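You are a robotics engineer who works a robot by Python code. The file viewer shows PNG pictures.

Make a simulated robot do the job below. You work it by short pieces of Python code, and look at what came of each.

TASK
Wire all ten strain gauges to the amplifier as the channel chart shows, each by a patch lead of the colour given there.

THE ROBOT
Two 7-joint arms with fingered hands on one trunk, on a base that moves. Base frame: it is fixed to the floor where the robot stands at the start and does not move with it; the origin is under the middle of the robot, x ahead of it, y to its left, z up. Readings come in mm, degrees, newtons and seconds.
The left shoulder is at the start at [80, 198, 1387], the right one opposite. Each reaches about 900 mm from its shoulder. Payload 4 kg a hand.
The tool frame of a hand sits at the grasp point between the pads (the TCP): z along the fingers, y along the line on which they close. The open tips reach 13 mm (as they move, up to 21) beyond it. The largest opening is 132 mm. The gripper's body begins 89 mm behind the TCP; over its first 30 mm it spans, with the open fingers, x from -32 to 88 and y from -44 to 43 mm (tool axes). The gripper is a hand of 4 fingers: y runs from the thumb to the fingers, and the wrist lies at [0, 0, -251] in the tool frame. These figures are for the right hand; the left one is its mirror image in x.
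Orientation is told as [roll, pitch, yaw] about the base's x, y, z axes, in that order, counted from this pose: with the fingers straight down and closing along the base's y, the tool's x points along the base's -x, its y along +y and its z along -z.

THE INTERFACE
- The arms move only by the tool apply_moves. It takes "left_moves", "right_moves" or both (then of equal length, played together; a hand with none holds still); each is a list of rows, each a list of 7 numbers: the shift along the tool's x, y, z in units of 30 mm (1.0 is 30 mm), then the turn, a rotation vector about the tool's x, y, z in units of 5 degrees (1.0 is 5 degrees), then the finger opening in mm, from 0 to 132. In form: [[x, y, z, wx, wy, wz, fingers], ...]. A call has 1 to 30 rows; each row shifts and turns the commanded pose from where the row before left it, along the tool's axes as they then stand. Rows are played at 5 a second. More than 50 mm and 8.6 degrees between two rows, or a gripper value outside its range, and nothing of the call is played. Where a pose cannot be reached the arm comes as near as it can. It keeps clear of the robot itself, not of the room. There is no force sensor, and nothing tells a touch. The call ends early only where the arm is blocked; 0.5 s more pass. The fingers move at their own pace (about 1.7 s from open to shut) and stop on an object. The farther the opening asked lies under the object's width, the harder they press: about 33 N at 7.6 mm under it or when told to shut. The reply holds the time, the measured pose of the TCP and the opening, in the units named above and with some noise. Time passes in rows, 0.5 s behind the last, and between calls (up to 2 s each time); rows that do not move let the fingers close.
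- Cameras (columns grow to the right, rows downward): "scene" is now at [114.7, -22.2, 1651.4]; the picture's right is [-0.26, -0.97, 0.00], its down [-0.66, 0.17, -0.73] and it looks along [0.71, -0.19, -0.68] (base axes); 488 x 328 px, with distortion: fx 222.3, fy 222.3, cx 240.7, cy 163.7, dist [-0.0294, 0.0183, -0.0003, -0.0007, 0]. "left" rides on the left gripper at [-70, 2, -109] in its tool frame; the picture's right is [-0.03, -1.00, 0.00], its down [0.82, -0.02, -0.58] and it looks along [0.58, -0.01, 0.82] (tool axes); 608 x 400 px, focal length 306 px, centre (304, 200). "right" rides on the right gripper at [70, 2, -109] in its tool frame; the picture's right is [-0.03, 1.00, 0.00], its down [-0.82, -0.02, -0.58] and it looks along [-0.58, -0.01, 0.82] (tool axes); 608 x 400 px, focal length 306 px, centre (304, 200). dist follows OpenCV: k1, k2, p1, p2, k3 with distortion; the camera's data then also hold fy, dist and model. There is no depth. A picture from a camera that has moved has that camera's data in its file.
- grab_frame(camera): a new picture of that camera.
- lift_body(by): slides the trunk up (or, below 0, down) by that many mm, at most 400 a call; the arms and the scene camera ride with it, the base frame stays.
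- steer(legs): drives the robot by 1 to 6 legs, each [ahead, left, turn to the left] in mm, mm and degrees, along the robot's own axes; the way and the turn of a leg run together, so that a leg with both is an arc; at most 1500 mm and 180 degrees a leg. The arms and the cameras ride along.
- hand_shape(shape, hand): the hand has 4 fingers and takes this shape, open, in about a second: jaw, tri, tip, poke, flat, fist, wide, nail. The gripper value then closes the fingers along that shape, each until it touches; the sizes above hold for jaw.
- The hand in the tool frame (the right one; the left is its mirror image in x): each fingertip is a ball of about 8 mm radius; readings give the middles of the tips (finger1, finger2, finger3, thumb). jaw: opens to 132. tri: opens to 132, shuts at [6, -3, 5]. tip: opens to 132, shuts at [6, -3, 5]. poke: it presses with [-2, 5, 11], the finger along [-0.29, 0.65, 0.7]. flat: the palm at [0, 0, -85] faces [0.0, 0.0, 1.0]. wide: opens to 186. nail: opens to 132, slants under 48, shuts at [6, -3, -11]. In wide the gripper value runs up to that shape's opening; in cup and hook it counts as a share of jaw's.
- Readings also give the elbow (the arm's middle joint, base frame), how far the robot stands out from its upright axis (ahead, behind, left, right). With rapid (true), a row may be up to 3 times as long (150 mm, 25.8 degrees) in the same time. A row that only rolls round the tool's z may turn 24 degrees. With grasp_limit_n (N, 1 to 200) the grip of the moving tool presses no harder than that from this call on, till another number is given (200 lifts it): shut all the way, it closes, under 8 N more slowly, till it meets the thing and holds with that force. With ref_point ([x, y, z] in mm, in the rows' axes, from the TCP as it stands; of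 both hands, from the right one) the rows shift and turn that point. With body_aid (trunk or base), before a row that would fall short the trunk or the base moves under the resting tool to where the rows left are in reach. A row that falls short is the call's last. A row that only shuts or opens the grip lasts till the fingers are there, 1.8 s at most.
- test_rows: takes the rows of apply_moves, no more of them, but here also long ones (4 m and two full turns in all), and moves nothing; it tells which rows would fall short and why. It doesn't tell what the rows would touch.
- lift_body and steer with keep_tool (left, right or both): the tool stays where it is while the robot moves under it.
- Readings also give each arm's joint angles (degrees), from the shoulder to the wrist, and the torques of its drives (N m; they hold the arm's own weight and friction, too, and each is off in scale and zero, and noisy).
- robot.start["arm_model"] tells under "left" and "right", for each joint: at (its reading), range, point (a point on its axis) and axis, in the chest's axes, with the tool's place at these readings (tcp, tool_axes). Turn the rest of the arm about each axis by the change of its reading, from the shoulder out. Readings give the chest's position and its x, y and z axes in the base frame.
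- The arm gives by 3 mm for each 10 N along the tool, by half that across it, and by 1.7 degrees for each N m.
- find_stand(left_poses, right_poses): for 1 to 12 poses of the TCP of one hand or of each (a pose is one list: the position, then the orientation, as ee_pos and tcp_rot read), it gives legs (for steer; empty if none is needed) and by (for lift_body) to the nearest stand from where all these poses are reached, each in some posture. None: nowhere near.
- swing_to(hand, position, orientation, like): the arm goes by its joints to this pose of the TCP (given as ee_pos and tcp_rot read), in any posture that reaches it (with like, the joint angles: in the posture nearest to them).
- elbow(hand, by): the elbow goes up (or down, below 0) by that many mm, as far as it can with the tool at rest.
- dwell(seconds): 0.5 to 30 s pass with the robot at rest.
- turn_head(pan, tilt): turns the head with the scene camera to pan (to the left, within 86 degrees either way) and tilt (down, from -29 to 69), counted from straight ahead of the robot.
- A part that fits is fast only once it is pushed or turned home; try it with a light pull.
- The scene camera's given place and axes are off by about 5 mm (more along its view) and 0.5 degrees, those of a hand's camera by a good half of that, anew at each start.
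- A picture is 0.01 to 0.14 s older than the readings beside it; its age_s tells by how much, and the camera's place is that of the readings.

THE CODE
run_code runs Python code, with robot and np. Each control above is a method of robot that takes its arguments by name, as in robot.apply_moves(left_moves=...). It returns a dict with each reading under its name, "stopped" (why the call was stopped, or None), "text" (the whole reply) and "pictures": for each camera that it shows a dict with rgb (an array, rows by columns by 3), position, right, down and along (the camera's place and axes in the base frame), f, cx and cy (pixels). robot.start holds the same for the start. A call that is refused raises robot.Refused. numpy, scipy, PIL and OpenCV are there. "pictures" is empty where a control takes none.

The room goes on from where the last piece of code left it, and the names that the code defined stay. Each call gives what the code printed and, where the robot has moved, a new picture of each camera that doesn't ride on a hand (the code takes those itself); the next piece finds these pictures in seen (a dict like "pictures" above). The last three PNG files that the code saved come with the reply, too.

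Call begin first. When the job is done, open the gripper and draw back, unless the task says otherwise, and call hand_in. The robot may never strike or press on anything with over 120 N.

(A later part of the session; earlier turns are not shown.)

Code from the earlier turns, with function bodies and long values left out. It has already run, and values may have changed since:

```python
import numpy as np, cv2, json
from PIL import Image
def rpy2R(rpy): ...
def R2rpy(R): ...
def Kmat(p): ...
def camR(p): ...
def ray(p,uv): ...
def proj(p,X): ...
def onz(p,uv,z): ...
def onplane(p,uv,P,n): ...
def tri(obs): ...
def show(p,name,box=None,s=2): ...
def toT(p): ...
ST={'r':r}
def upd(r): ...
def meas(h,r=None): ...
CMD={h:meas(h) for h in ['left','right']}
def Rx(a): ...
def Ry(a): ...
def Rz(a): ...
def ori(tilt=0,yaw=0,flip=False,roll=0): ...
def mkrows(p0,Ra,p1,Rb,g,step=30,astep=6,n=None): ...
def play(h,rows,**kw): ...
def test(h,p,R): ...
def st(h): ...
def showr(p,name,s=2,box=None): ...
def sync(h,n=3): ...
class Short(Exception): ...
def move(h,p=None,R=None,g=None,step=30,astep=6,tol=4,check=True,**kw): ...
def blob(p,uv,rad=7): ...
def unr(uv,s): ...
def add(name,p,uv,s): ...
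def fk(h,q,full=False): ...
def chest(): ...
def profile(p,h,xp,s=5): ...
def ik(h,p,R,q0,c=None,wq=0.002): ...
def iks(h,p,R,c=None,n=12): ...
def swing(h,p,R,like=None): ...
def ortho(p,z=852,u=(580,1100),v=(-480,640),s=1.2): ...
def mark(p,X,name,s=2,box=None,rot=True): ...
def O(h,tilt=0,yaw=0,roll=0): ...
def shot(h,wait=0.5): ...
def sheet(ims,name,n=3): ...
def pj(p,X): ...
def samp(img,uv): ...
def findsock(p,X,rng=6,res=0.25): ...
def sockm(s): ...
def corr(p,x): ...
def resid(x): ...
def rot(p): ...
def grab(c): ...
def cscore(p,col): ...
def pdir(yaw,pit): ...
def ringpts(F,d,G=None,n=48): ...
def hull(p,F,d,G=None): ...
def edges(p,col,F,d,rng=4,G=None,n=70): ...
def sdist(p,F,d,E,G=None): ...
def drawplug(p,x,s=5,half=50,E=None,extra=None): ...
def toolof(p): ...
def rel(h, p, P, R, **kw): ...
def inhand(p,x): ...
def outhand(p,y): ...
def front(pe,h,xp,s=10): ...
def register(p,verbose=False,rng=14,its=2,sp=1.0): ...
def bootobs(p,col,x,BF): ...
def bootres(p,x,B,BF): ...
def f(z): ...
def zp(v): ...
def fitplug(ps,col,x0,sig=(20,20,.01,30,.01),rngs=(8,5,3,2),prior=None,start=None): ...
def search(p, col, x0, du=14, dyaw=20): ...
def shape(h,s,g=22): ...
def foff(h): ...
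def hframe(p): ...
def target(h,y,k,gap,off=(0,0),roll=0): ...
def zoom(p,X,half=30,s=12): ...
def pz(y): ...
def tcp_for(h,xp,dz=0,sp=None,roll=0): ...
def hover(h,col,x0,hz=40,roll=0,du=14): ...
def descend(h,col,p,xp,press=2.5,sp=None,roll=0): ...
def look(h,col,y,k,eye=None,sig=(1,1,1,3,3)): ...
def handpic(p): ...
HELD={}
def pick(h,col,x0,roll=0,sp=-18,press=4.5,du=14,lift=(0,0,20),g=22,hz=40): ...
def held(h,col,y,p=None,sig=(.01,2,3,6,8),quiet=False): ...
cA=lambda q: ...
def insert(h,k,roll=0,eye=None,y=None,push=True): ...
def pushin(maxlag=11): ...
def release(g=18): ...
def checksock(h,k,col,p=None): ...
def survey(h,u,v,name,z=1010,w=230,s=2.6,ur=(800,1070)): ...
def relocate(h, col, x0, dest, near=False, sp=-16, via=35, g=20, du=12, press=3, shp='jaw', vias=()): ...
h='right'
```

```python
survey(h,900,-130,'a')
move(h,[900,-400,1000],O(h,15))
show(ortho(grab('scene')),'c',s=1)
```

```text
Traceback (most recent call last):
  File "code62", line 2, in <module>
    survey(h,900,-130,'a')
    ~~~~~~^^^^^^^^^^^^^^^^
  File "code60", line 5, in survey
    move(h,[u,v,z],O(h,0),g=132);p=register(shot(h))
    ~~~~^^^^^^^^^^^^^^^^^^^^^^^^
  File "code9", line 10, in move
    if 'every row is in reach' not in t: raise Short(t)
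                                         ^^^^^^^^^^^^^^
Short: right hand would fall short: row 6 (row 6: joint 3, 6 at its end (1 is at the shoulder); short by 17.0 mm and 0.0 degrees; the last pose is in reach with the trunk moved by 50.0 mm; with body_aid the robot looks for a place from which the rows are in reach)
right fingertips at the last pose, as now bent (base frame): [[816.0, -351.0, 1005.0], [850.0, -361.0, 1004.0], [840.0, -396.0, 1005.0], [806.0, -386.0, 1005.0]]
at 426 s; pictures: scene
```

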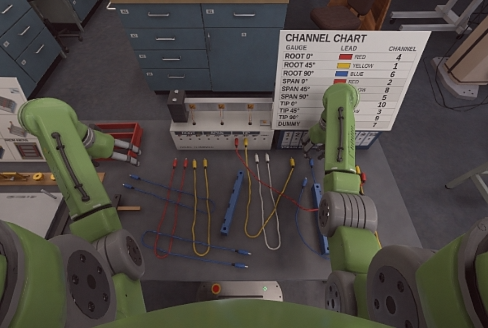

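```python
def survey(h,u,v,name,z=985,w=230,s=2.6,ur=(820,1070)):
    move(h,[u,v,z],O(h,0),g=132);p=register(shot(h))
    show(ortho(p,858,(ur[0]-1,ur[1]),(v-w,v+w),s),name,s=1);return p
survey(h,915,-130,'a')
move(h,[900,-400,1000],O(h,15))
show(ortho(grab('scene')),'c',s=1)
```

```text
at 431 s; pictures: scene, a.png, c.png
```

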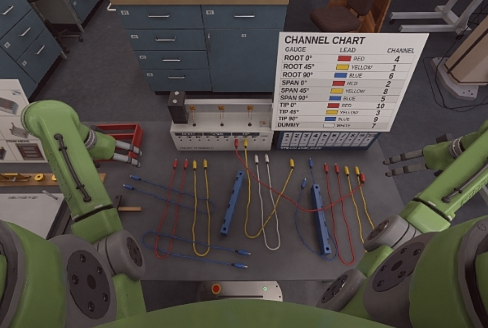

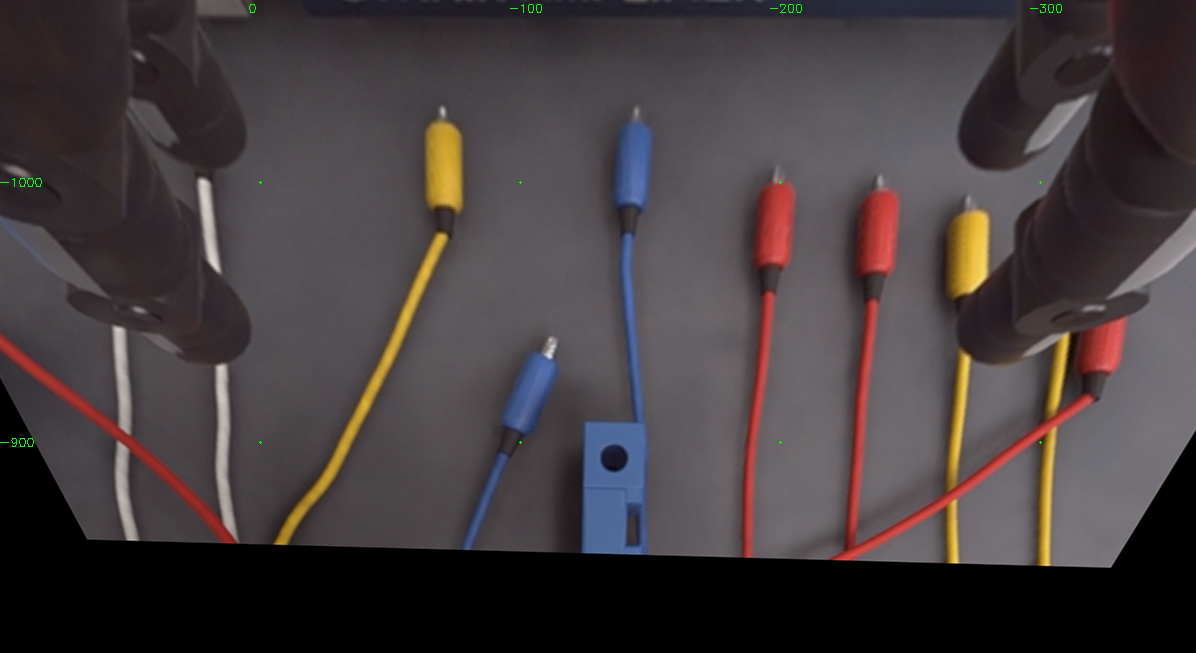

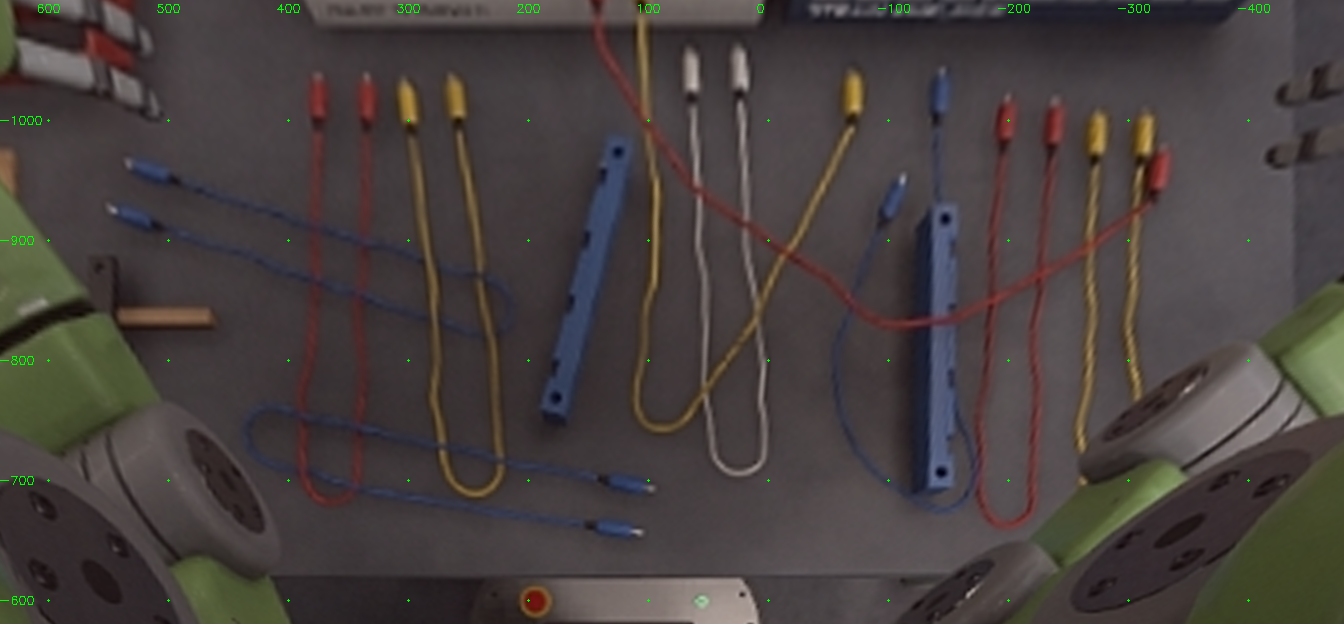

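```python
def sheet(ims,name,n=3):
    ims=list(ims)
    if not ims: return
    while len(ims)%n: ims.append(np.zeros_like(ims[0]))
    im=Image.fromarray(np.vstack([np.hstack(ims[i:i+n]) for i in range(0,len(ims),n)]))
    if im.width>1400: im=im.resize((1400,im.height*1400//im.width),Image.LANCZOS)
    im.save(name+'.png')
def pick(h,col,x0,roll=0,sp=-19,press=4.5,du=14,lift=(0,0,20),g=21,hz=40):
    if CMD[h][0][2]<890: move(h,CMD[h][0]+[0,0,40])
    shape(h,'nail',g)
    p,xp,e,n=hover(h,col,x0,hz=hz,roll=roll,du=du);ims=[drawplug(p,xp,3,55)]
    try:
        if e>.35 or n<35: raise Short('bad fit at hover')
        p,xp=descend(h,col,p,xp,press,sp,roll);ims.append(drawplug(p,xp,3,55))
        y0=inhand(p,xp);xt=y0[0];nr=p['nreg']
        move(h,g=0,grasp_limit_n=200,tol=9)
        move(h,CMD[h][0]+[0,0,10],step=4,tol=8)
        y0[2]=-1;y0[1]=0
        p,xp,y,e,n=held(h,col,y0,quiet=True);ims.append(drawplug(p,xp,3,55))
        move(h,CMD[h][0]+lift,step=8)
        p,xp,y,e,n=held(h,col,y);ims.append(drawplug(p,xp,3,55))
        yf=fitplug([handpic(p)],col,y,sig=(5,5,5,5,5),rngs=(3,2))[0]
        print('free fit',yf,np.array(ST['r'][h+'_fingertips'])[:,1:].ravel())
        xf=yf[0]+(0.8 if h=='left' else 0);w=.7 if nr>=8 else .4
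        y[0]=w*xt+(1-w)*xf;y[2]-=y[0]-xt
        p,xp,y,e,n=held(h,col,y,p)
        HELD[h]=(col,y)
    finally: sheet(ims,'pick',4)
    return y
def overview(name='ov'): show(ortho(grab('scene'),s=1.0),name,s=1)
move(h,[950,-200,980],O(h,0),g=40)
y=pick(h,'B',[1020,-145,-4],g=20)
move(h,[970,-130,1010],O(h,10),step=15)
move(h,[940,-60,1070],O(h,25),step=15)
move(h,[960,80,1040],O(h,15),step=15);overview()
```

```text
hover [1018.86 -144.18  858.12   -4.38   -0.  ] 0.17 60 40
low [1018.74 -144.2   858.12   -4.4     0.  ] 0.19 60 37
down [1018.87 -144.24  858.12   -4.36    0.  ] 0.12 58 21 inhand [19.21  0.79 -0.03 -0.01  0.45]
held [19.21  0.04 -0.27  0.41  3.55] 0.19 43
free fit [18.69  0.05  0.15  0.31  2.91] [  5.3 -10.8  11.  -13.  -11.4 -13.   -6.2 -10.5]
held [19.05  0.05 -0.13  0.39  3.37] 0.18 43
at 461 s; pictures: scene, pick.png, ov.png
```

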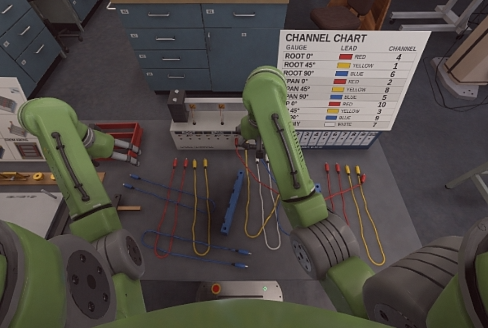

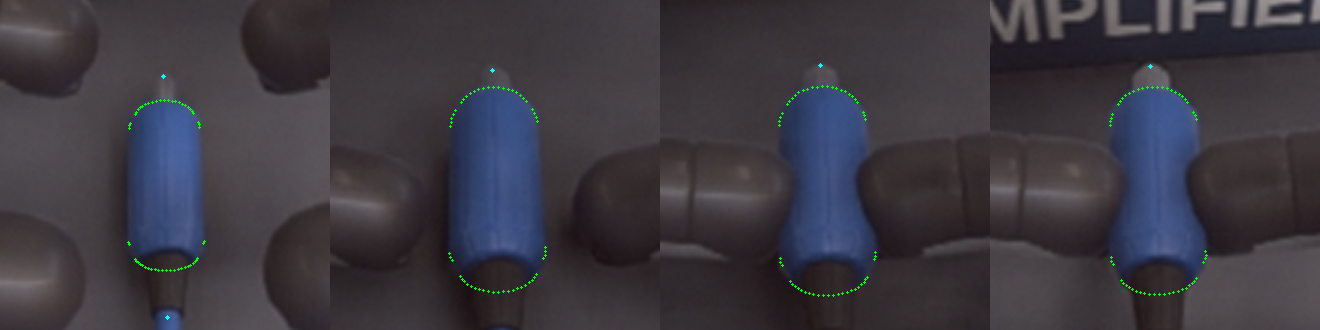

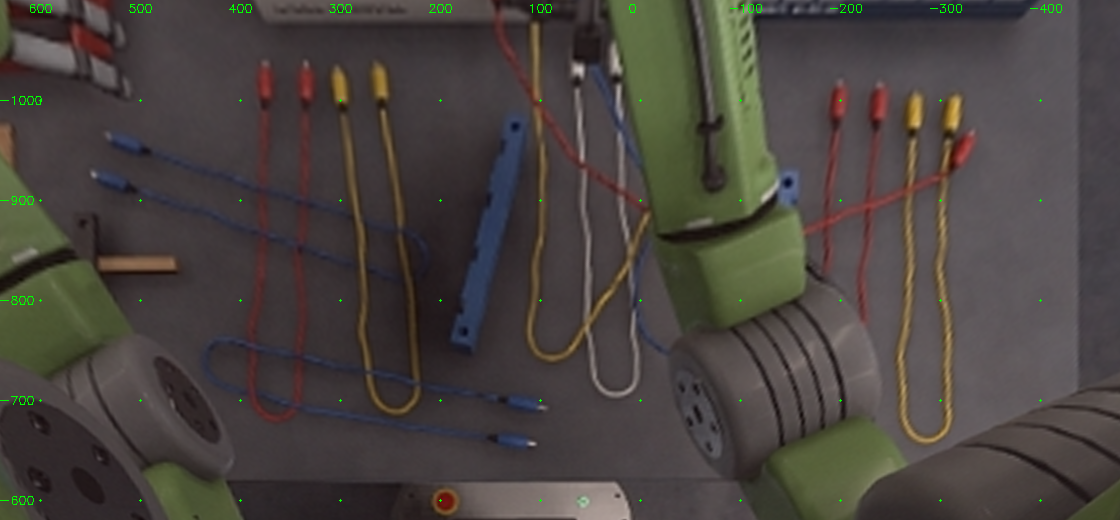

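```python
move('left',[900,380,1040],O('left',25,-90),g=132)
showr(shot('left'),'b',2.3)
```

```text
Traceback (most recent call last):
  File "code65", line 2, in <module>
    move('left',[900,380,1040],O('left',25,-90),g=132)
    ~~~~^^^^^^^^^^^^^^^^^^^^^^^^^^^^^^^^^^^^^^^^^^^^^^
  File "code9", line 10, in move
    if 'every row is in reach' not in t: raise Short(t)
                                         ^^^^^^^^^^^^^^
Short: left hand would fall short: row 11, 12, 13, 14, 15, 16 (row 11: joint 3, 6 at its end (1 is at the shoulder); short by 5.0 mm and 3.0 degrees; the last pose is in reach with the trunk moved by 100.0 mm; with body_aid the robot looks for a place from which the rows are in reach)
left fingertips at the last pose, as now bent (base frame): [[913.0, 150.0, 1026.0], [904.0, 119.0, 1041.0], [1024.0, 84.0, 1042.0], [1035.0, 116.0, 1026.0]]
at 461 s; pictures: scene
```

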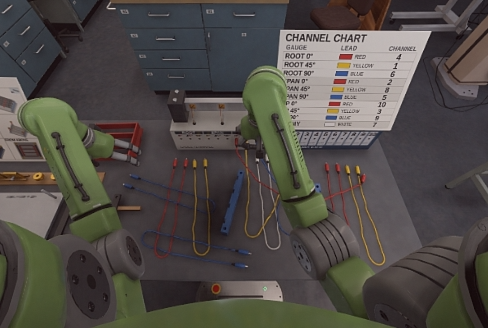

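```python
move('left',[930,350,985],O('left',38,-75),g=132)
showr(shot('left'),'b',2.3)
```

```text
at 465 s; pictures: scene, b.png
```

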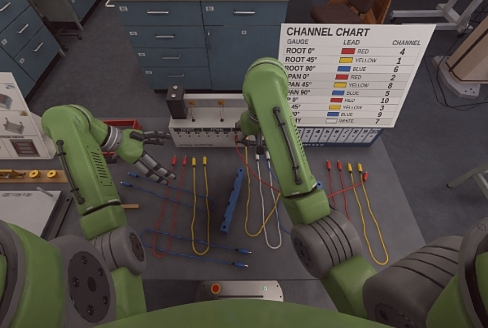

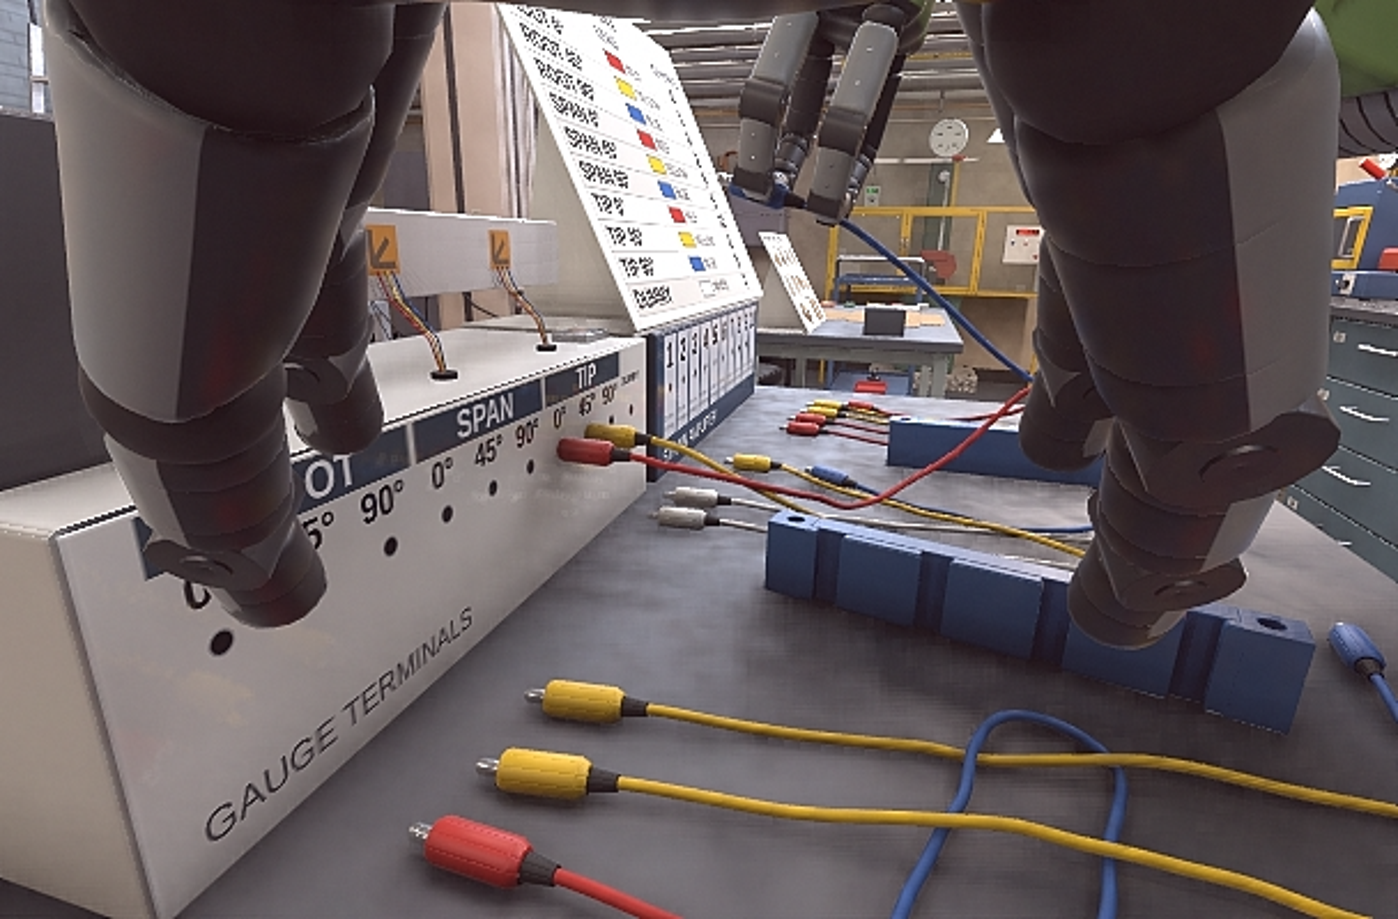

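```python
move('left',[930,400,985])
if insert(h,'g6',roll=-18):
    p,xp=release();showr(shot('left',0),'b',2)
```

```text
held [19.05 -0.01 -1.8   0.4   3.25] 0.3 42
 tip [-6.89  0.07  1.41] [0.4 3.3] 32
 tip [-2.92  0.27 -1.39] [-0.3 -0.6] 32
 tip [-1.64  0.45 -0.64] [0.2 2. ] 33
 tip [-1.27  0.36 -0.29] [-0.5 -0.4] 33
  dep 0.6 lag 0.1 tip [ 0.6 -0.4 -0.6] ang [-0.6 -0.3] inh [19.1  0.  -1.9  0.   3.1] 0.3 38 28
  dep 2.3 lag 0.5 tip [ 2.3 -0.6 -1.1] ang [-1.  -0.6] inh [19.1 -0.1 -2.2 -0.1  2.7] 0.2 40 30
  dep 2.9 lag 0.8 tip [ 3.9 -0.6 -1. ] ang [-1.  -0.9] inh [19.1 -0.1 -2.4 -0.1  2.5] 0.28 40 29
  dep 4.0 lag 1.6 tip [ 5.1 -0.8 -1.1] ang [-1.1 -0.6] inh [19.1 -0.2 -2.4 -0.3  2.6] 0.27 37 26
  dep 5.2 lag 2.2 tip [ 6.5 -0.7 -1.4] ang [-0.9 -1. ] inh [19.1 -0.1 -2.8 -0.   2.5] 0.24 36 24
  dep 6.2 lag 3.0 tip [ 7.7 -0.7 -1.6] ang [-0.7 -0.8] inh [19.1 -0.1 -3.   0.   2.6] 0.19 34 23
  dep 8.3 lag 2.8 tip [ 9.9 -0.9 -1.7] ang [-1.  -0.8] inh [19.1 -0.3 -3.3 -0.2  2.5] 0.37 34 22
  dep 9.6 lag 2.8 tip [11.5 -1.  -1.9] ang [-1.3 -1.3] inh [19.1 -0.2 -3.5 -0.4  2.1] 0.19 31 23
  dep 9.9 lag 4.0 tip [11.7 -1.3 -1.9] ang [-1.5 -1.3] inh [19.1 -0.4 -3.5 -0.7  2.1] 0.36 31 21
  after pull dep 9.8
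g6 B face-socket [-0.62 -0.14 -0.  ] [-1.2 -2.7] 0.28 60 27
at 494 s; pictures: scene, ins.png, b.png
```

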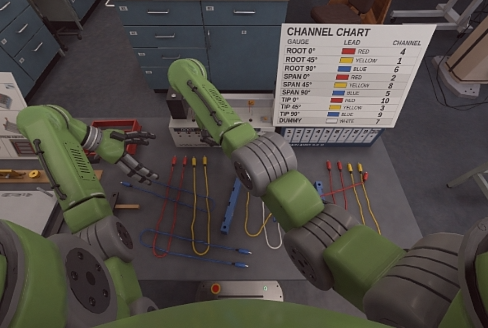

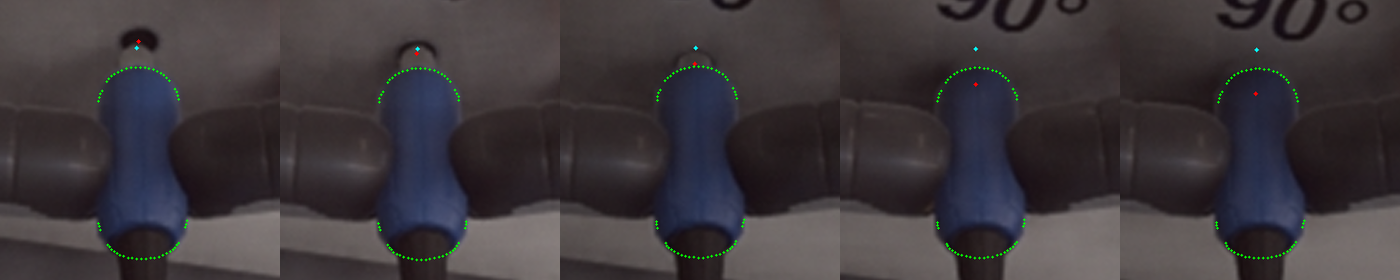

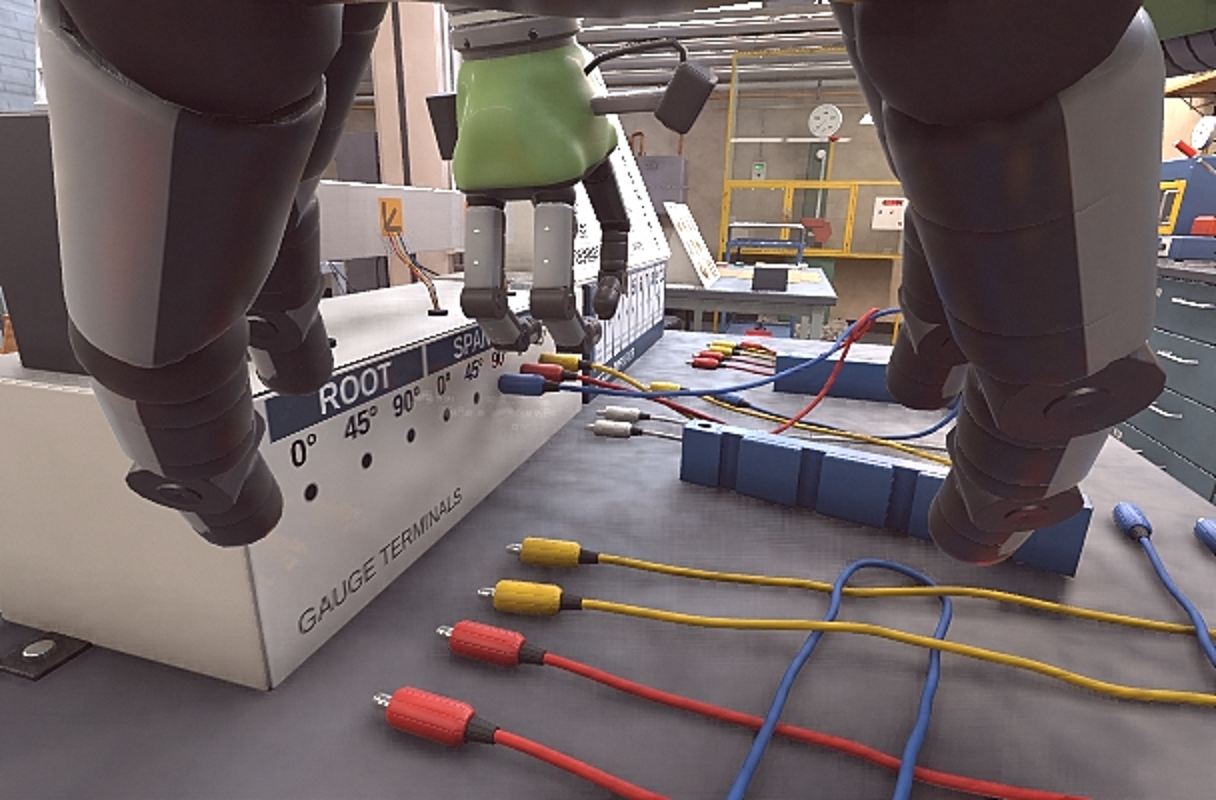

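```python
def shot(h,wait=0.5,nf=3):
    if wait: upd(robot.dwell(seconds=wait))
    p=grab(h)
    if nf>1: p['rgb']=np.mean([p['rgb']]+[robot.grab_frame(camera=h)['pictures'][h]['rgb'] for i in range(nf-1)],0).round().astype(np.uint8)
    p['h']=h;p['tool']=meas(h);p['cmd']=CMD[h];return p
move('left',[930,500,1000],O('left',15,0))
move(h,[960,120,1010],O(h,10),g=132)
move(h,[930,-60,1020],O(h,10));p=shot(h);showr(p,'a',2)
move(h,[900,-400,1000],O(h,15))
show(grab('scene'),'b',(150,120,420,290),5)
```

```text
at 505 s; pictures: scene, a.png, b.png
```

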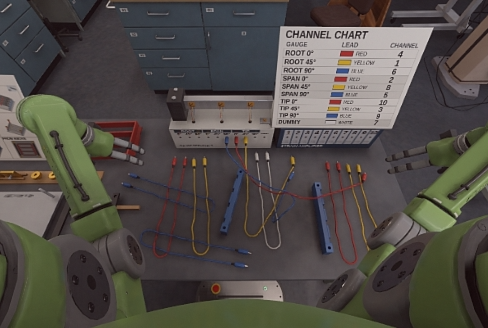

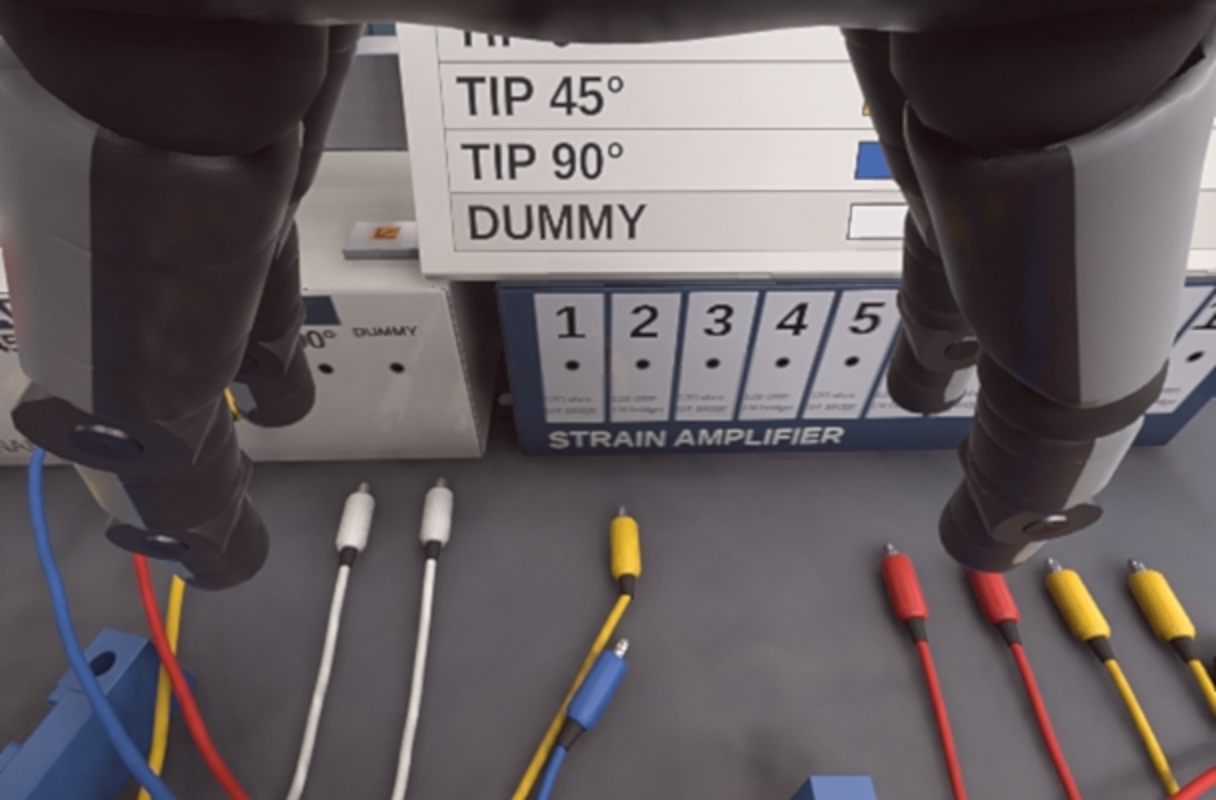

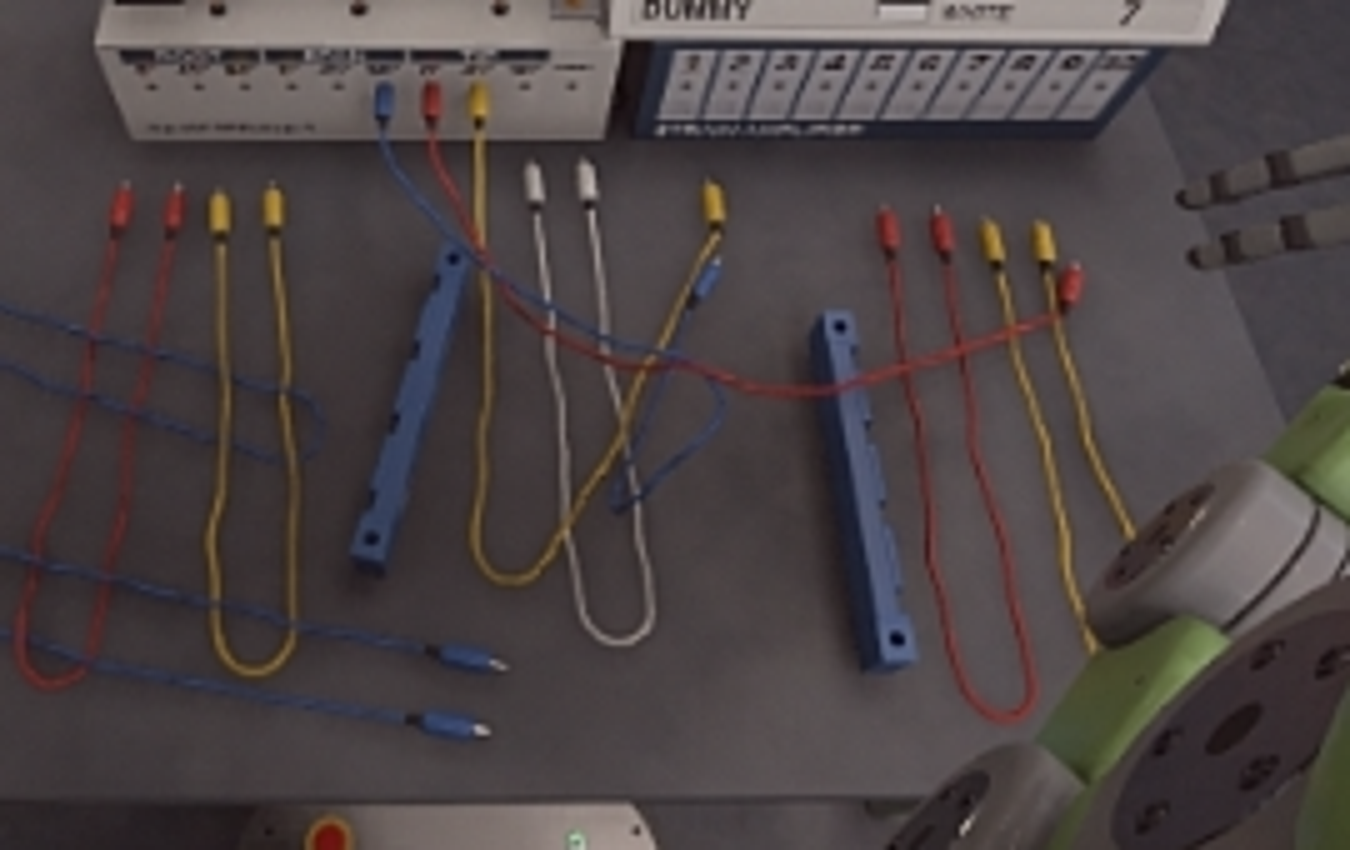

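```python
move(h,[960,-100,990],O(h,0),g=40)
xy=relocate(h,'Y',[1020,-70,0],[1022,-32,-3],near=True,sp=-18,via=22)
survey(h,915,-90,'a')
```

```text
hover [1019.34  -70.48  858.24    0.71   -0.  ] 0.1 61 24
held [-18.91  -0.65  -9.02   0.57  -1.06] 0.13 30
held [-18.91  -0.65  -9.02   0.57  -1.06] 9.0 0
Traceback (most recent call last):
  File "code69", line 3, in <module>
    xy=relocate(h,'Y',[1020,-70,0],[1022,-32,-3],near=True,sp=-18,via=22)
  File "code61", line 25, in relocate
    p,xp,y,e,n=held(h,col,y,sig=(1,2,2,6,8));ims.append(drawplug(p,xp,3,70))
               ~~~~^^^^^^^^^^^^^^^^^^^^^^^^^
  File "code57", line 7, in held
    showr(p,'err',2);raise Short('plug not seen in hand')
                     ^^^^^^^^^^^^^^^^^^^^^^^^^^^^^^^^^^^^
Short: plug not seen in hand
at 522 s; pictures: scene, err.png, reloc.png
```

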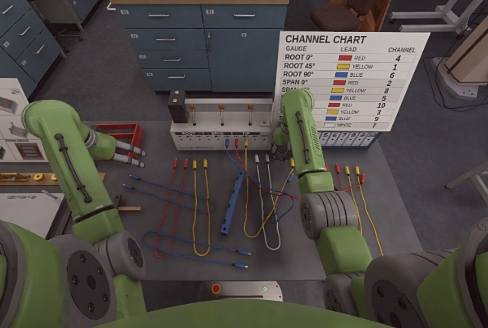

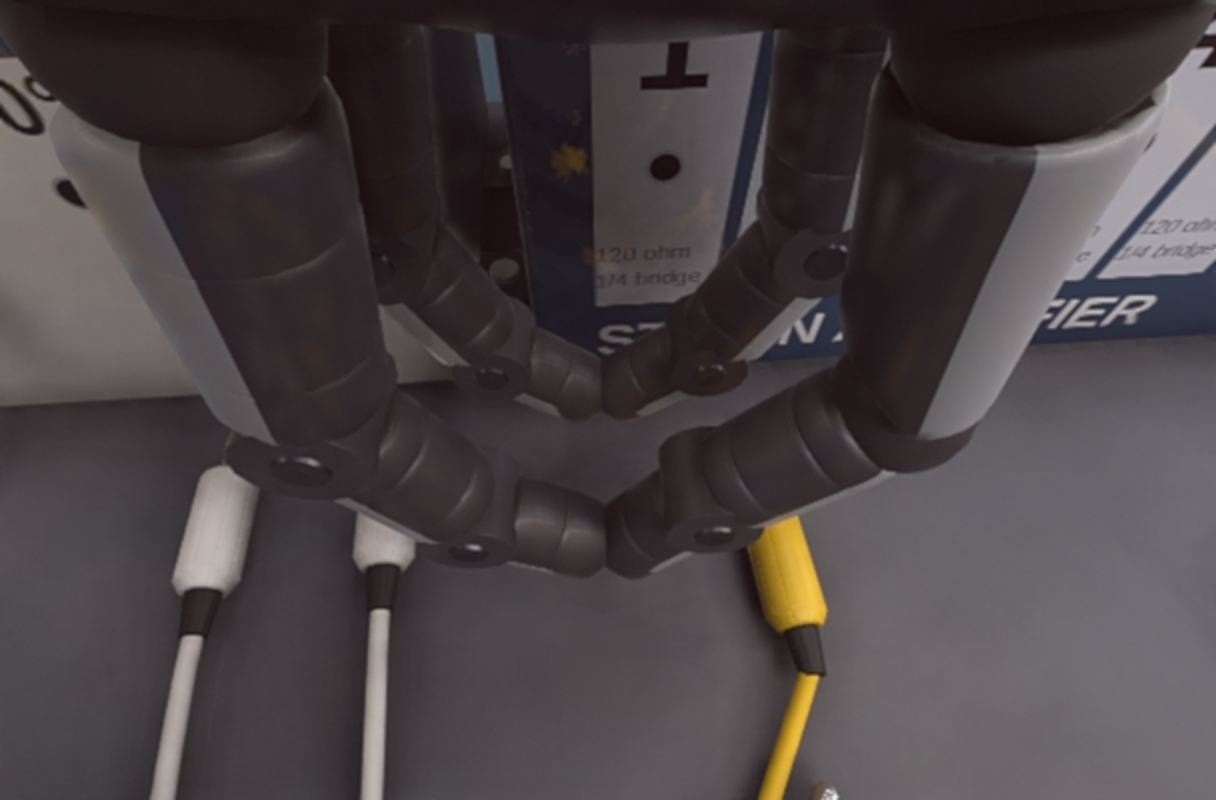

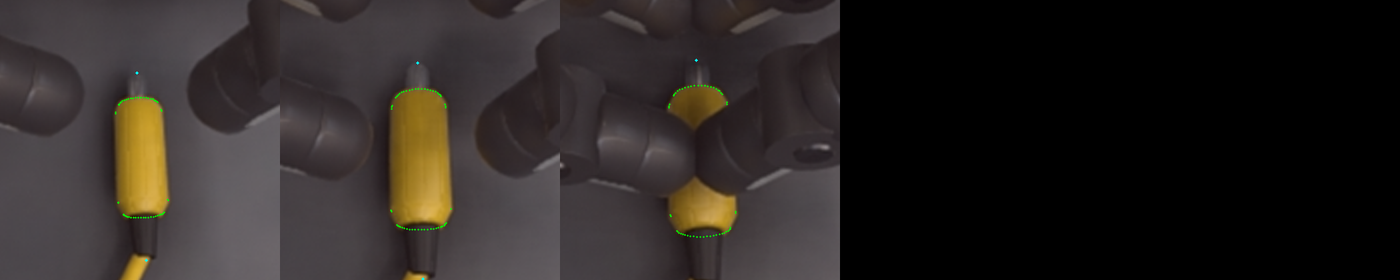

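```python
def relocate(h,col,x0,dest,near=False,sp=-16,via=35,g=20,du=12,press=5,shp='jaw',vias=(),lim=None):
    # pinch, carry, lay down.  dest=(u,v,yaw) of the plug's front face
    if CMD[h][0][2]<890: move(h,CMD[h][0]+[0,0,40])
    shape(h,shp,g);s=sp+(36 if near else 0)
    x=np.array([x0[0],x0[1],zp(x0[1]),x0[2],0.]);P,R=tcp_for(h,x,50,s)
    move(h,np.r_[P[:2],max(CMD[h][0][2],P[2]+10)],R);move(h,P,R,step=15)
    p=register(shot(h));xp,e,n,Es=fitplug([p],col,search(p,col,x,du),rngs=(5,3,2));print('hover',xp,round(e,2),n,p['nreg']);ims=[drawplug(p,xp,3,70)]
    try:
        if e>.35 or n<30: raise Short('bad fit at hover')
        rel(h,p,*tcp_for(h,xp,18,s),step=10)
        p=register(shot(h));xp,e,n,Es=fitplug([p],col,xp,rngs=(5,3,2));ims.append(drawplug(p,xp,3,70))
        if e>.4 or n<25: raise Short('bad fit low')
        rel(h,p,*tcp_for(h,xp,-press,s),step=5,tol=9);z0=CMD[h][0][2]
        p=register(shot(h));xp=fitplug([p],col,xp,rngs=(5,3,2))[0];print('down',inhand(p,xp))
        move(h,g=0,grasp_limit_n=lim or (15 if shp=='jaw' else 25),tol=10)
        move(h,CMD[h][0]+[0,0,12],step=4,tol=8)
        y=np.array([-s,0,-2,0,1.])
        p,xp,y,e,n=held(h,col,y,sig=(1,2,2,6,8));ims.append(drawplug(p,xp,3,70))
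        if y[2]<-5.2: raise Short('poor seat')
        move(h,CMD[h][0]+[0,0,via-12],step=8)
        for w in vias: move(h,*w,step=15)
        xd=np.array([dest[0],dest[1],0,dest[2],0.]);P,R=tcp_for(h,xd,0,s);P[2]=z0+press+.0016*(dest[1]-x0[1])
        move(h,P+[0,0,via-press],R,step=12,astep=5)
        p,xp,y,e,n=held(h,col,y,sig=(1,2,2,6,8));ims.append(drawplug(p,xp,3,70))
        move(h,P,R,step=6,tol=8)
        move(h,g=g,tol=8)
        move(h,P+[0,0,45],step=8)
        p=register(shot(h));xd[2]=zp(xd[1]);xp,e,n,Es=fitplug([p],col,search(p,col,xd,16),rngs=(5,3,2));print('laid',xp,round(e,2),n);ims.append(drawplug(p,xp,3,70))
    finally: sheet(ims,'reloc',5)
    return xp[[0,1,3]]
xy=relocate(h,'Y',[1020,-70,0],[1018,-34,-3],near=True,sp=-18,via=22,shp='nail',press=4.5)
survey(h,915,-90,'a')
```

```text
hover [1018.83  -70.45  858.24    1.72   -0.  ] 0.13 61 22
down [-19.47  -0.74   0.17   0.03  -0.27]
held [-19.29  -0.51  -9.74  -0.58  -8.63] 0.18 40
Traceback (most recent call last):
  File "code70", line 32, in <module>
    xy=relocate(h,'Y',[1020,-70,0],[1018,-34,-3],near=True,sp=-18,via=22,shp='nail',press=4.5)
  File "code70", line 20, in relocate
    if y[2]<-5.2: raise Short('poor seat')
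                  ^^^^^^^^^^^^^^^^^^^^^^^^
Short: poor seat
at 535 s; pictures: scene, reloc.png
```

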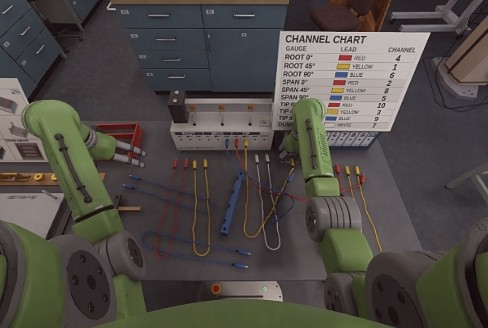

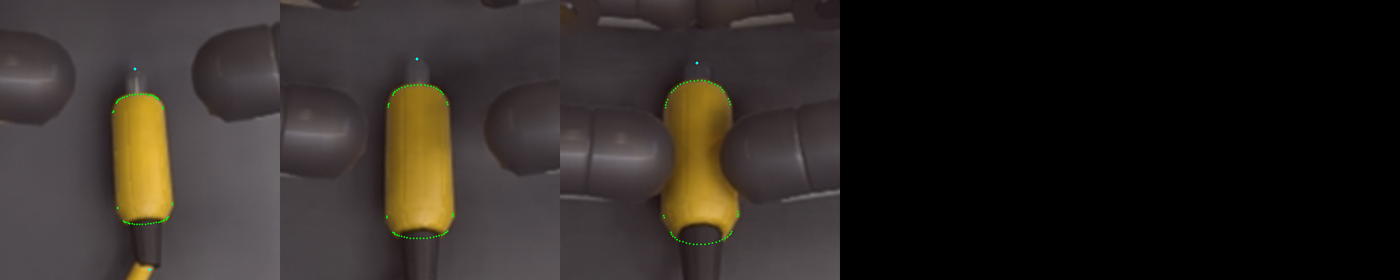

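```python
print(ST['r']['right_fingertips'])
move(h,g=21,grasp_limit_n=200,tol=8)
xy=relocate(h,'Y',[1019,-70,1],[1018,-34,-3],near=True,sp=-17,via=22,shp='nail',press=4.5,lim=200)
survey(h,915,-90,'a')
```

```text
[[17.7, 11.9, -11.4], [-17.1, 3.1, -12.0], [-18.1, -4.9, -11.4], [20.2, -12.0, -10.1]]
hover [1019.31  -70.33  858.24    1.57   -0.  ] 0.14 61 22
down [-19.56   0.01   0.17   0.11  -0.2 ]
held [-19.49   0.67  -0.95   0.88   0.45] 0.18 39
held [-19.31   0.65  -1.16   0.92   0.84] 0.19 39
laid [1016.52  -35.26  858.3    -7.24   -0.  ] 0.15 61
at 554 s; pictures: scene, reloc.png, a.png
```

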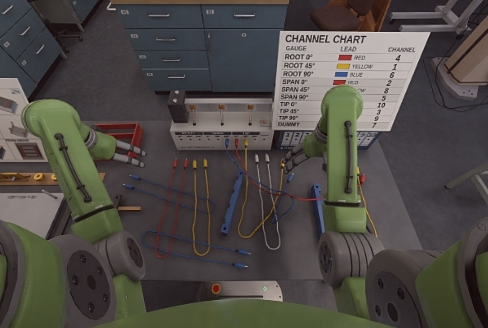

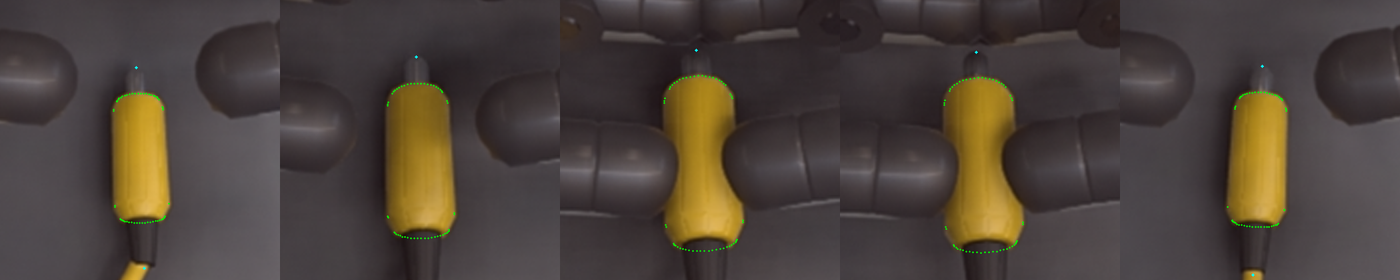

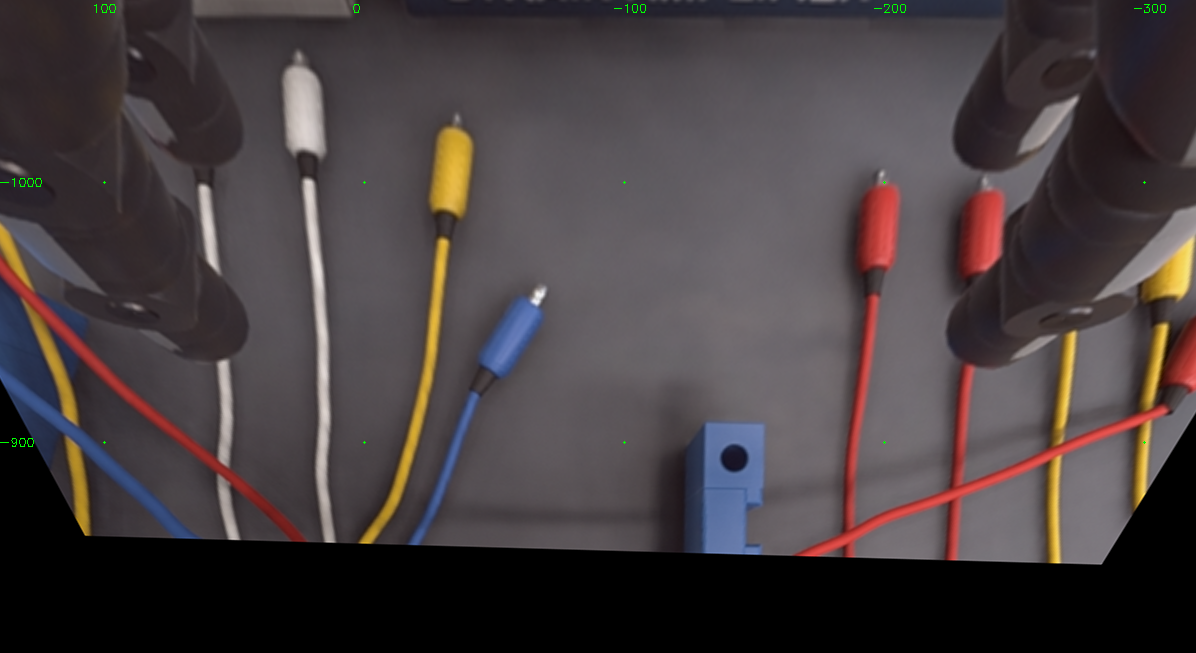

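```python
move(h,[960,-80,960],O(h,0,-20),g=40)
xb=relocate(h,'B',[951,-64,-35],[1012,-128,-8],near=True,sp=-16,via=25,shp='jaw',press=5,lim=200)
survey(h,915,-220,'a')
```

```text
hover [952.39 -64.22 858.25 -33.13  -0.  ] 0.09 61 48
down [-20.57  -0.56  -0.99  -0.24  -0.43]
held [-20.46  -0.06  -0.71  -0.61  -0.45] 0.16 39
held [-20.36   0.01  -1.16  -0.68   0.32] 0.13 39
laid [1015.25 -146.5   858.15  -52.78    0.  ] 0.12 46
at 580 s; pictures: scene, reloc.png, a.png
```

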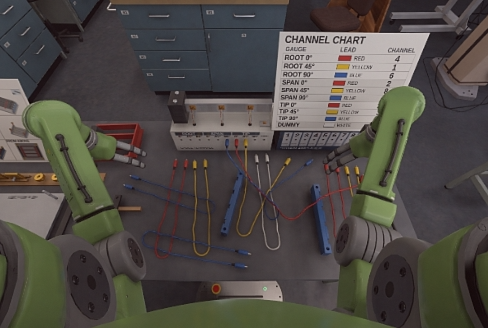

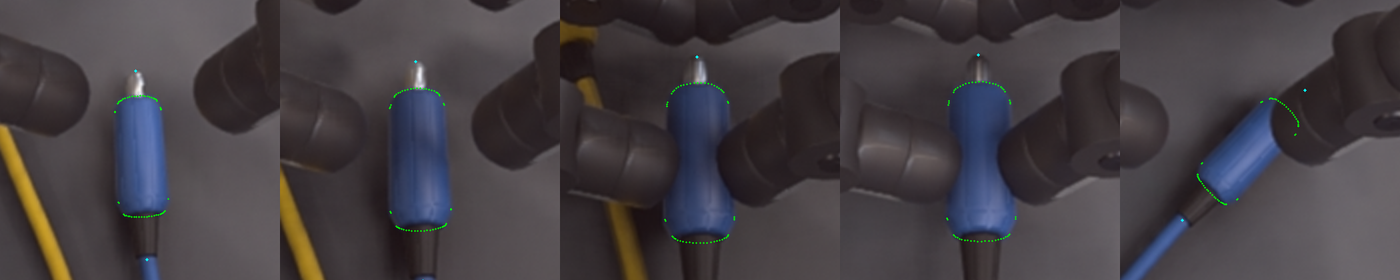

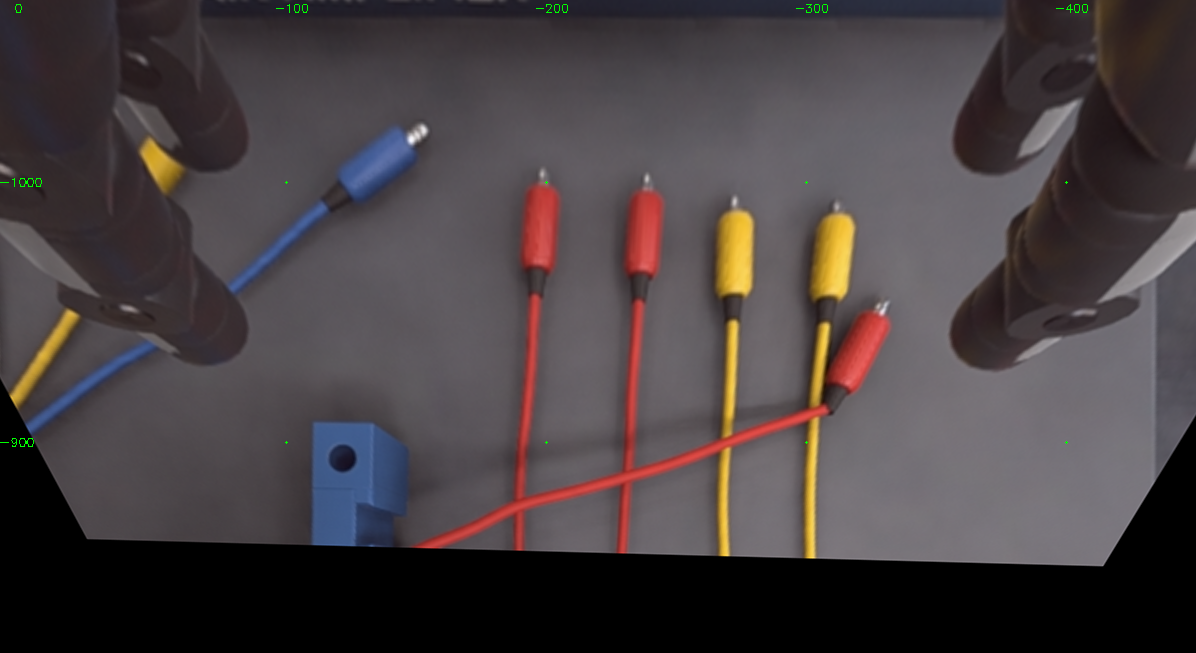

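```python
move(h,[970,-310,960],O(h,0),g=40)
xy2=relocate(h,'Y',[985,-312,-4],[1033,-328,-8],near=True,sp=-16,via=22,shp='jaw',press=5,lim=200,g=19)
survey(h,915,-280,'a')
```

```text
hover [ 984.42 -311.5   857.85   -6.51    0.  ] 0.09 61 32
down [-20.34  -0.46  -1.65   0.22  -0.28]
held [-21.24   1.55  -0.74  -0.78  -0.54] 0.14 40
held [-21.28   1.37  -0.95  -1.21  -0.67] 0.18 40
laid [1031.59 -326.94  857.83   -8.8     0.  ] 0.1 61
at 601 s; pictures: scene, reloc.png, a.png
```

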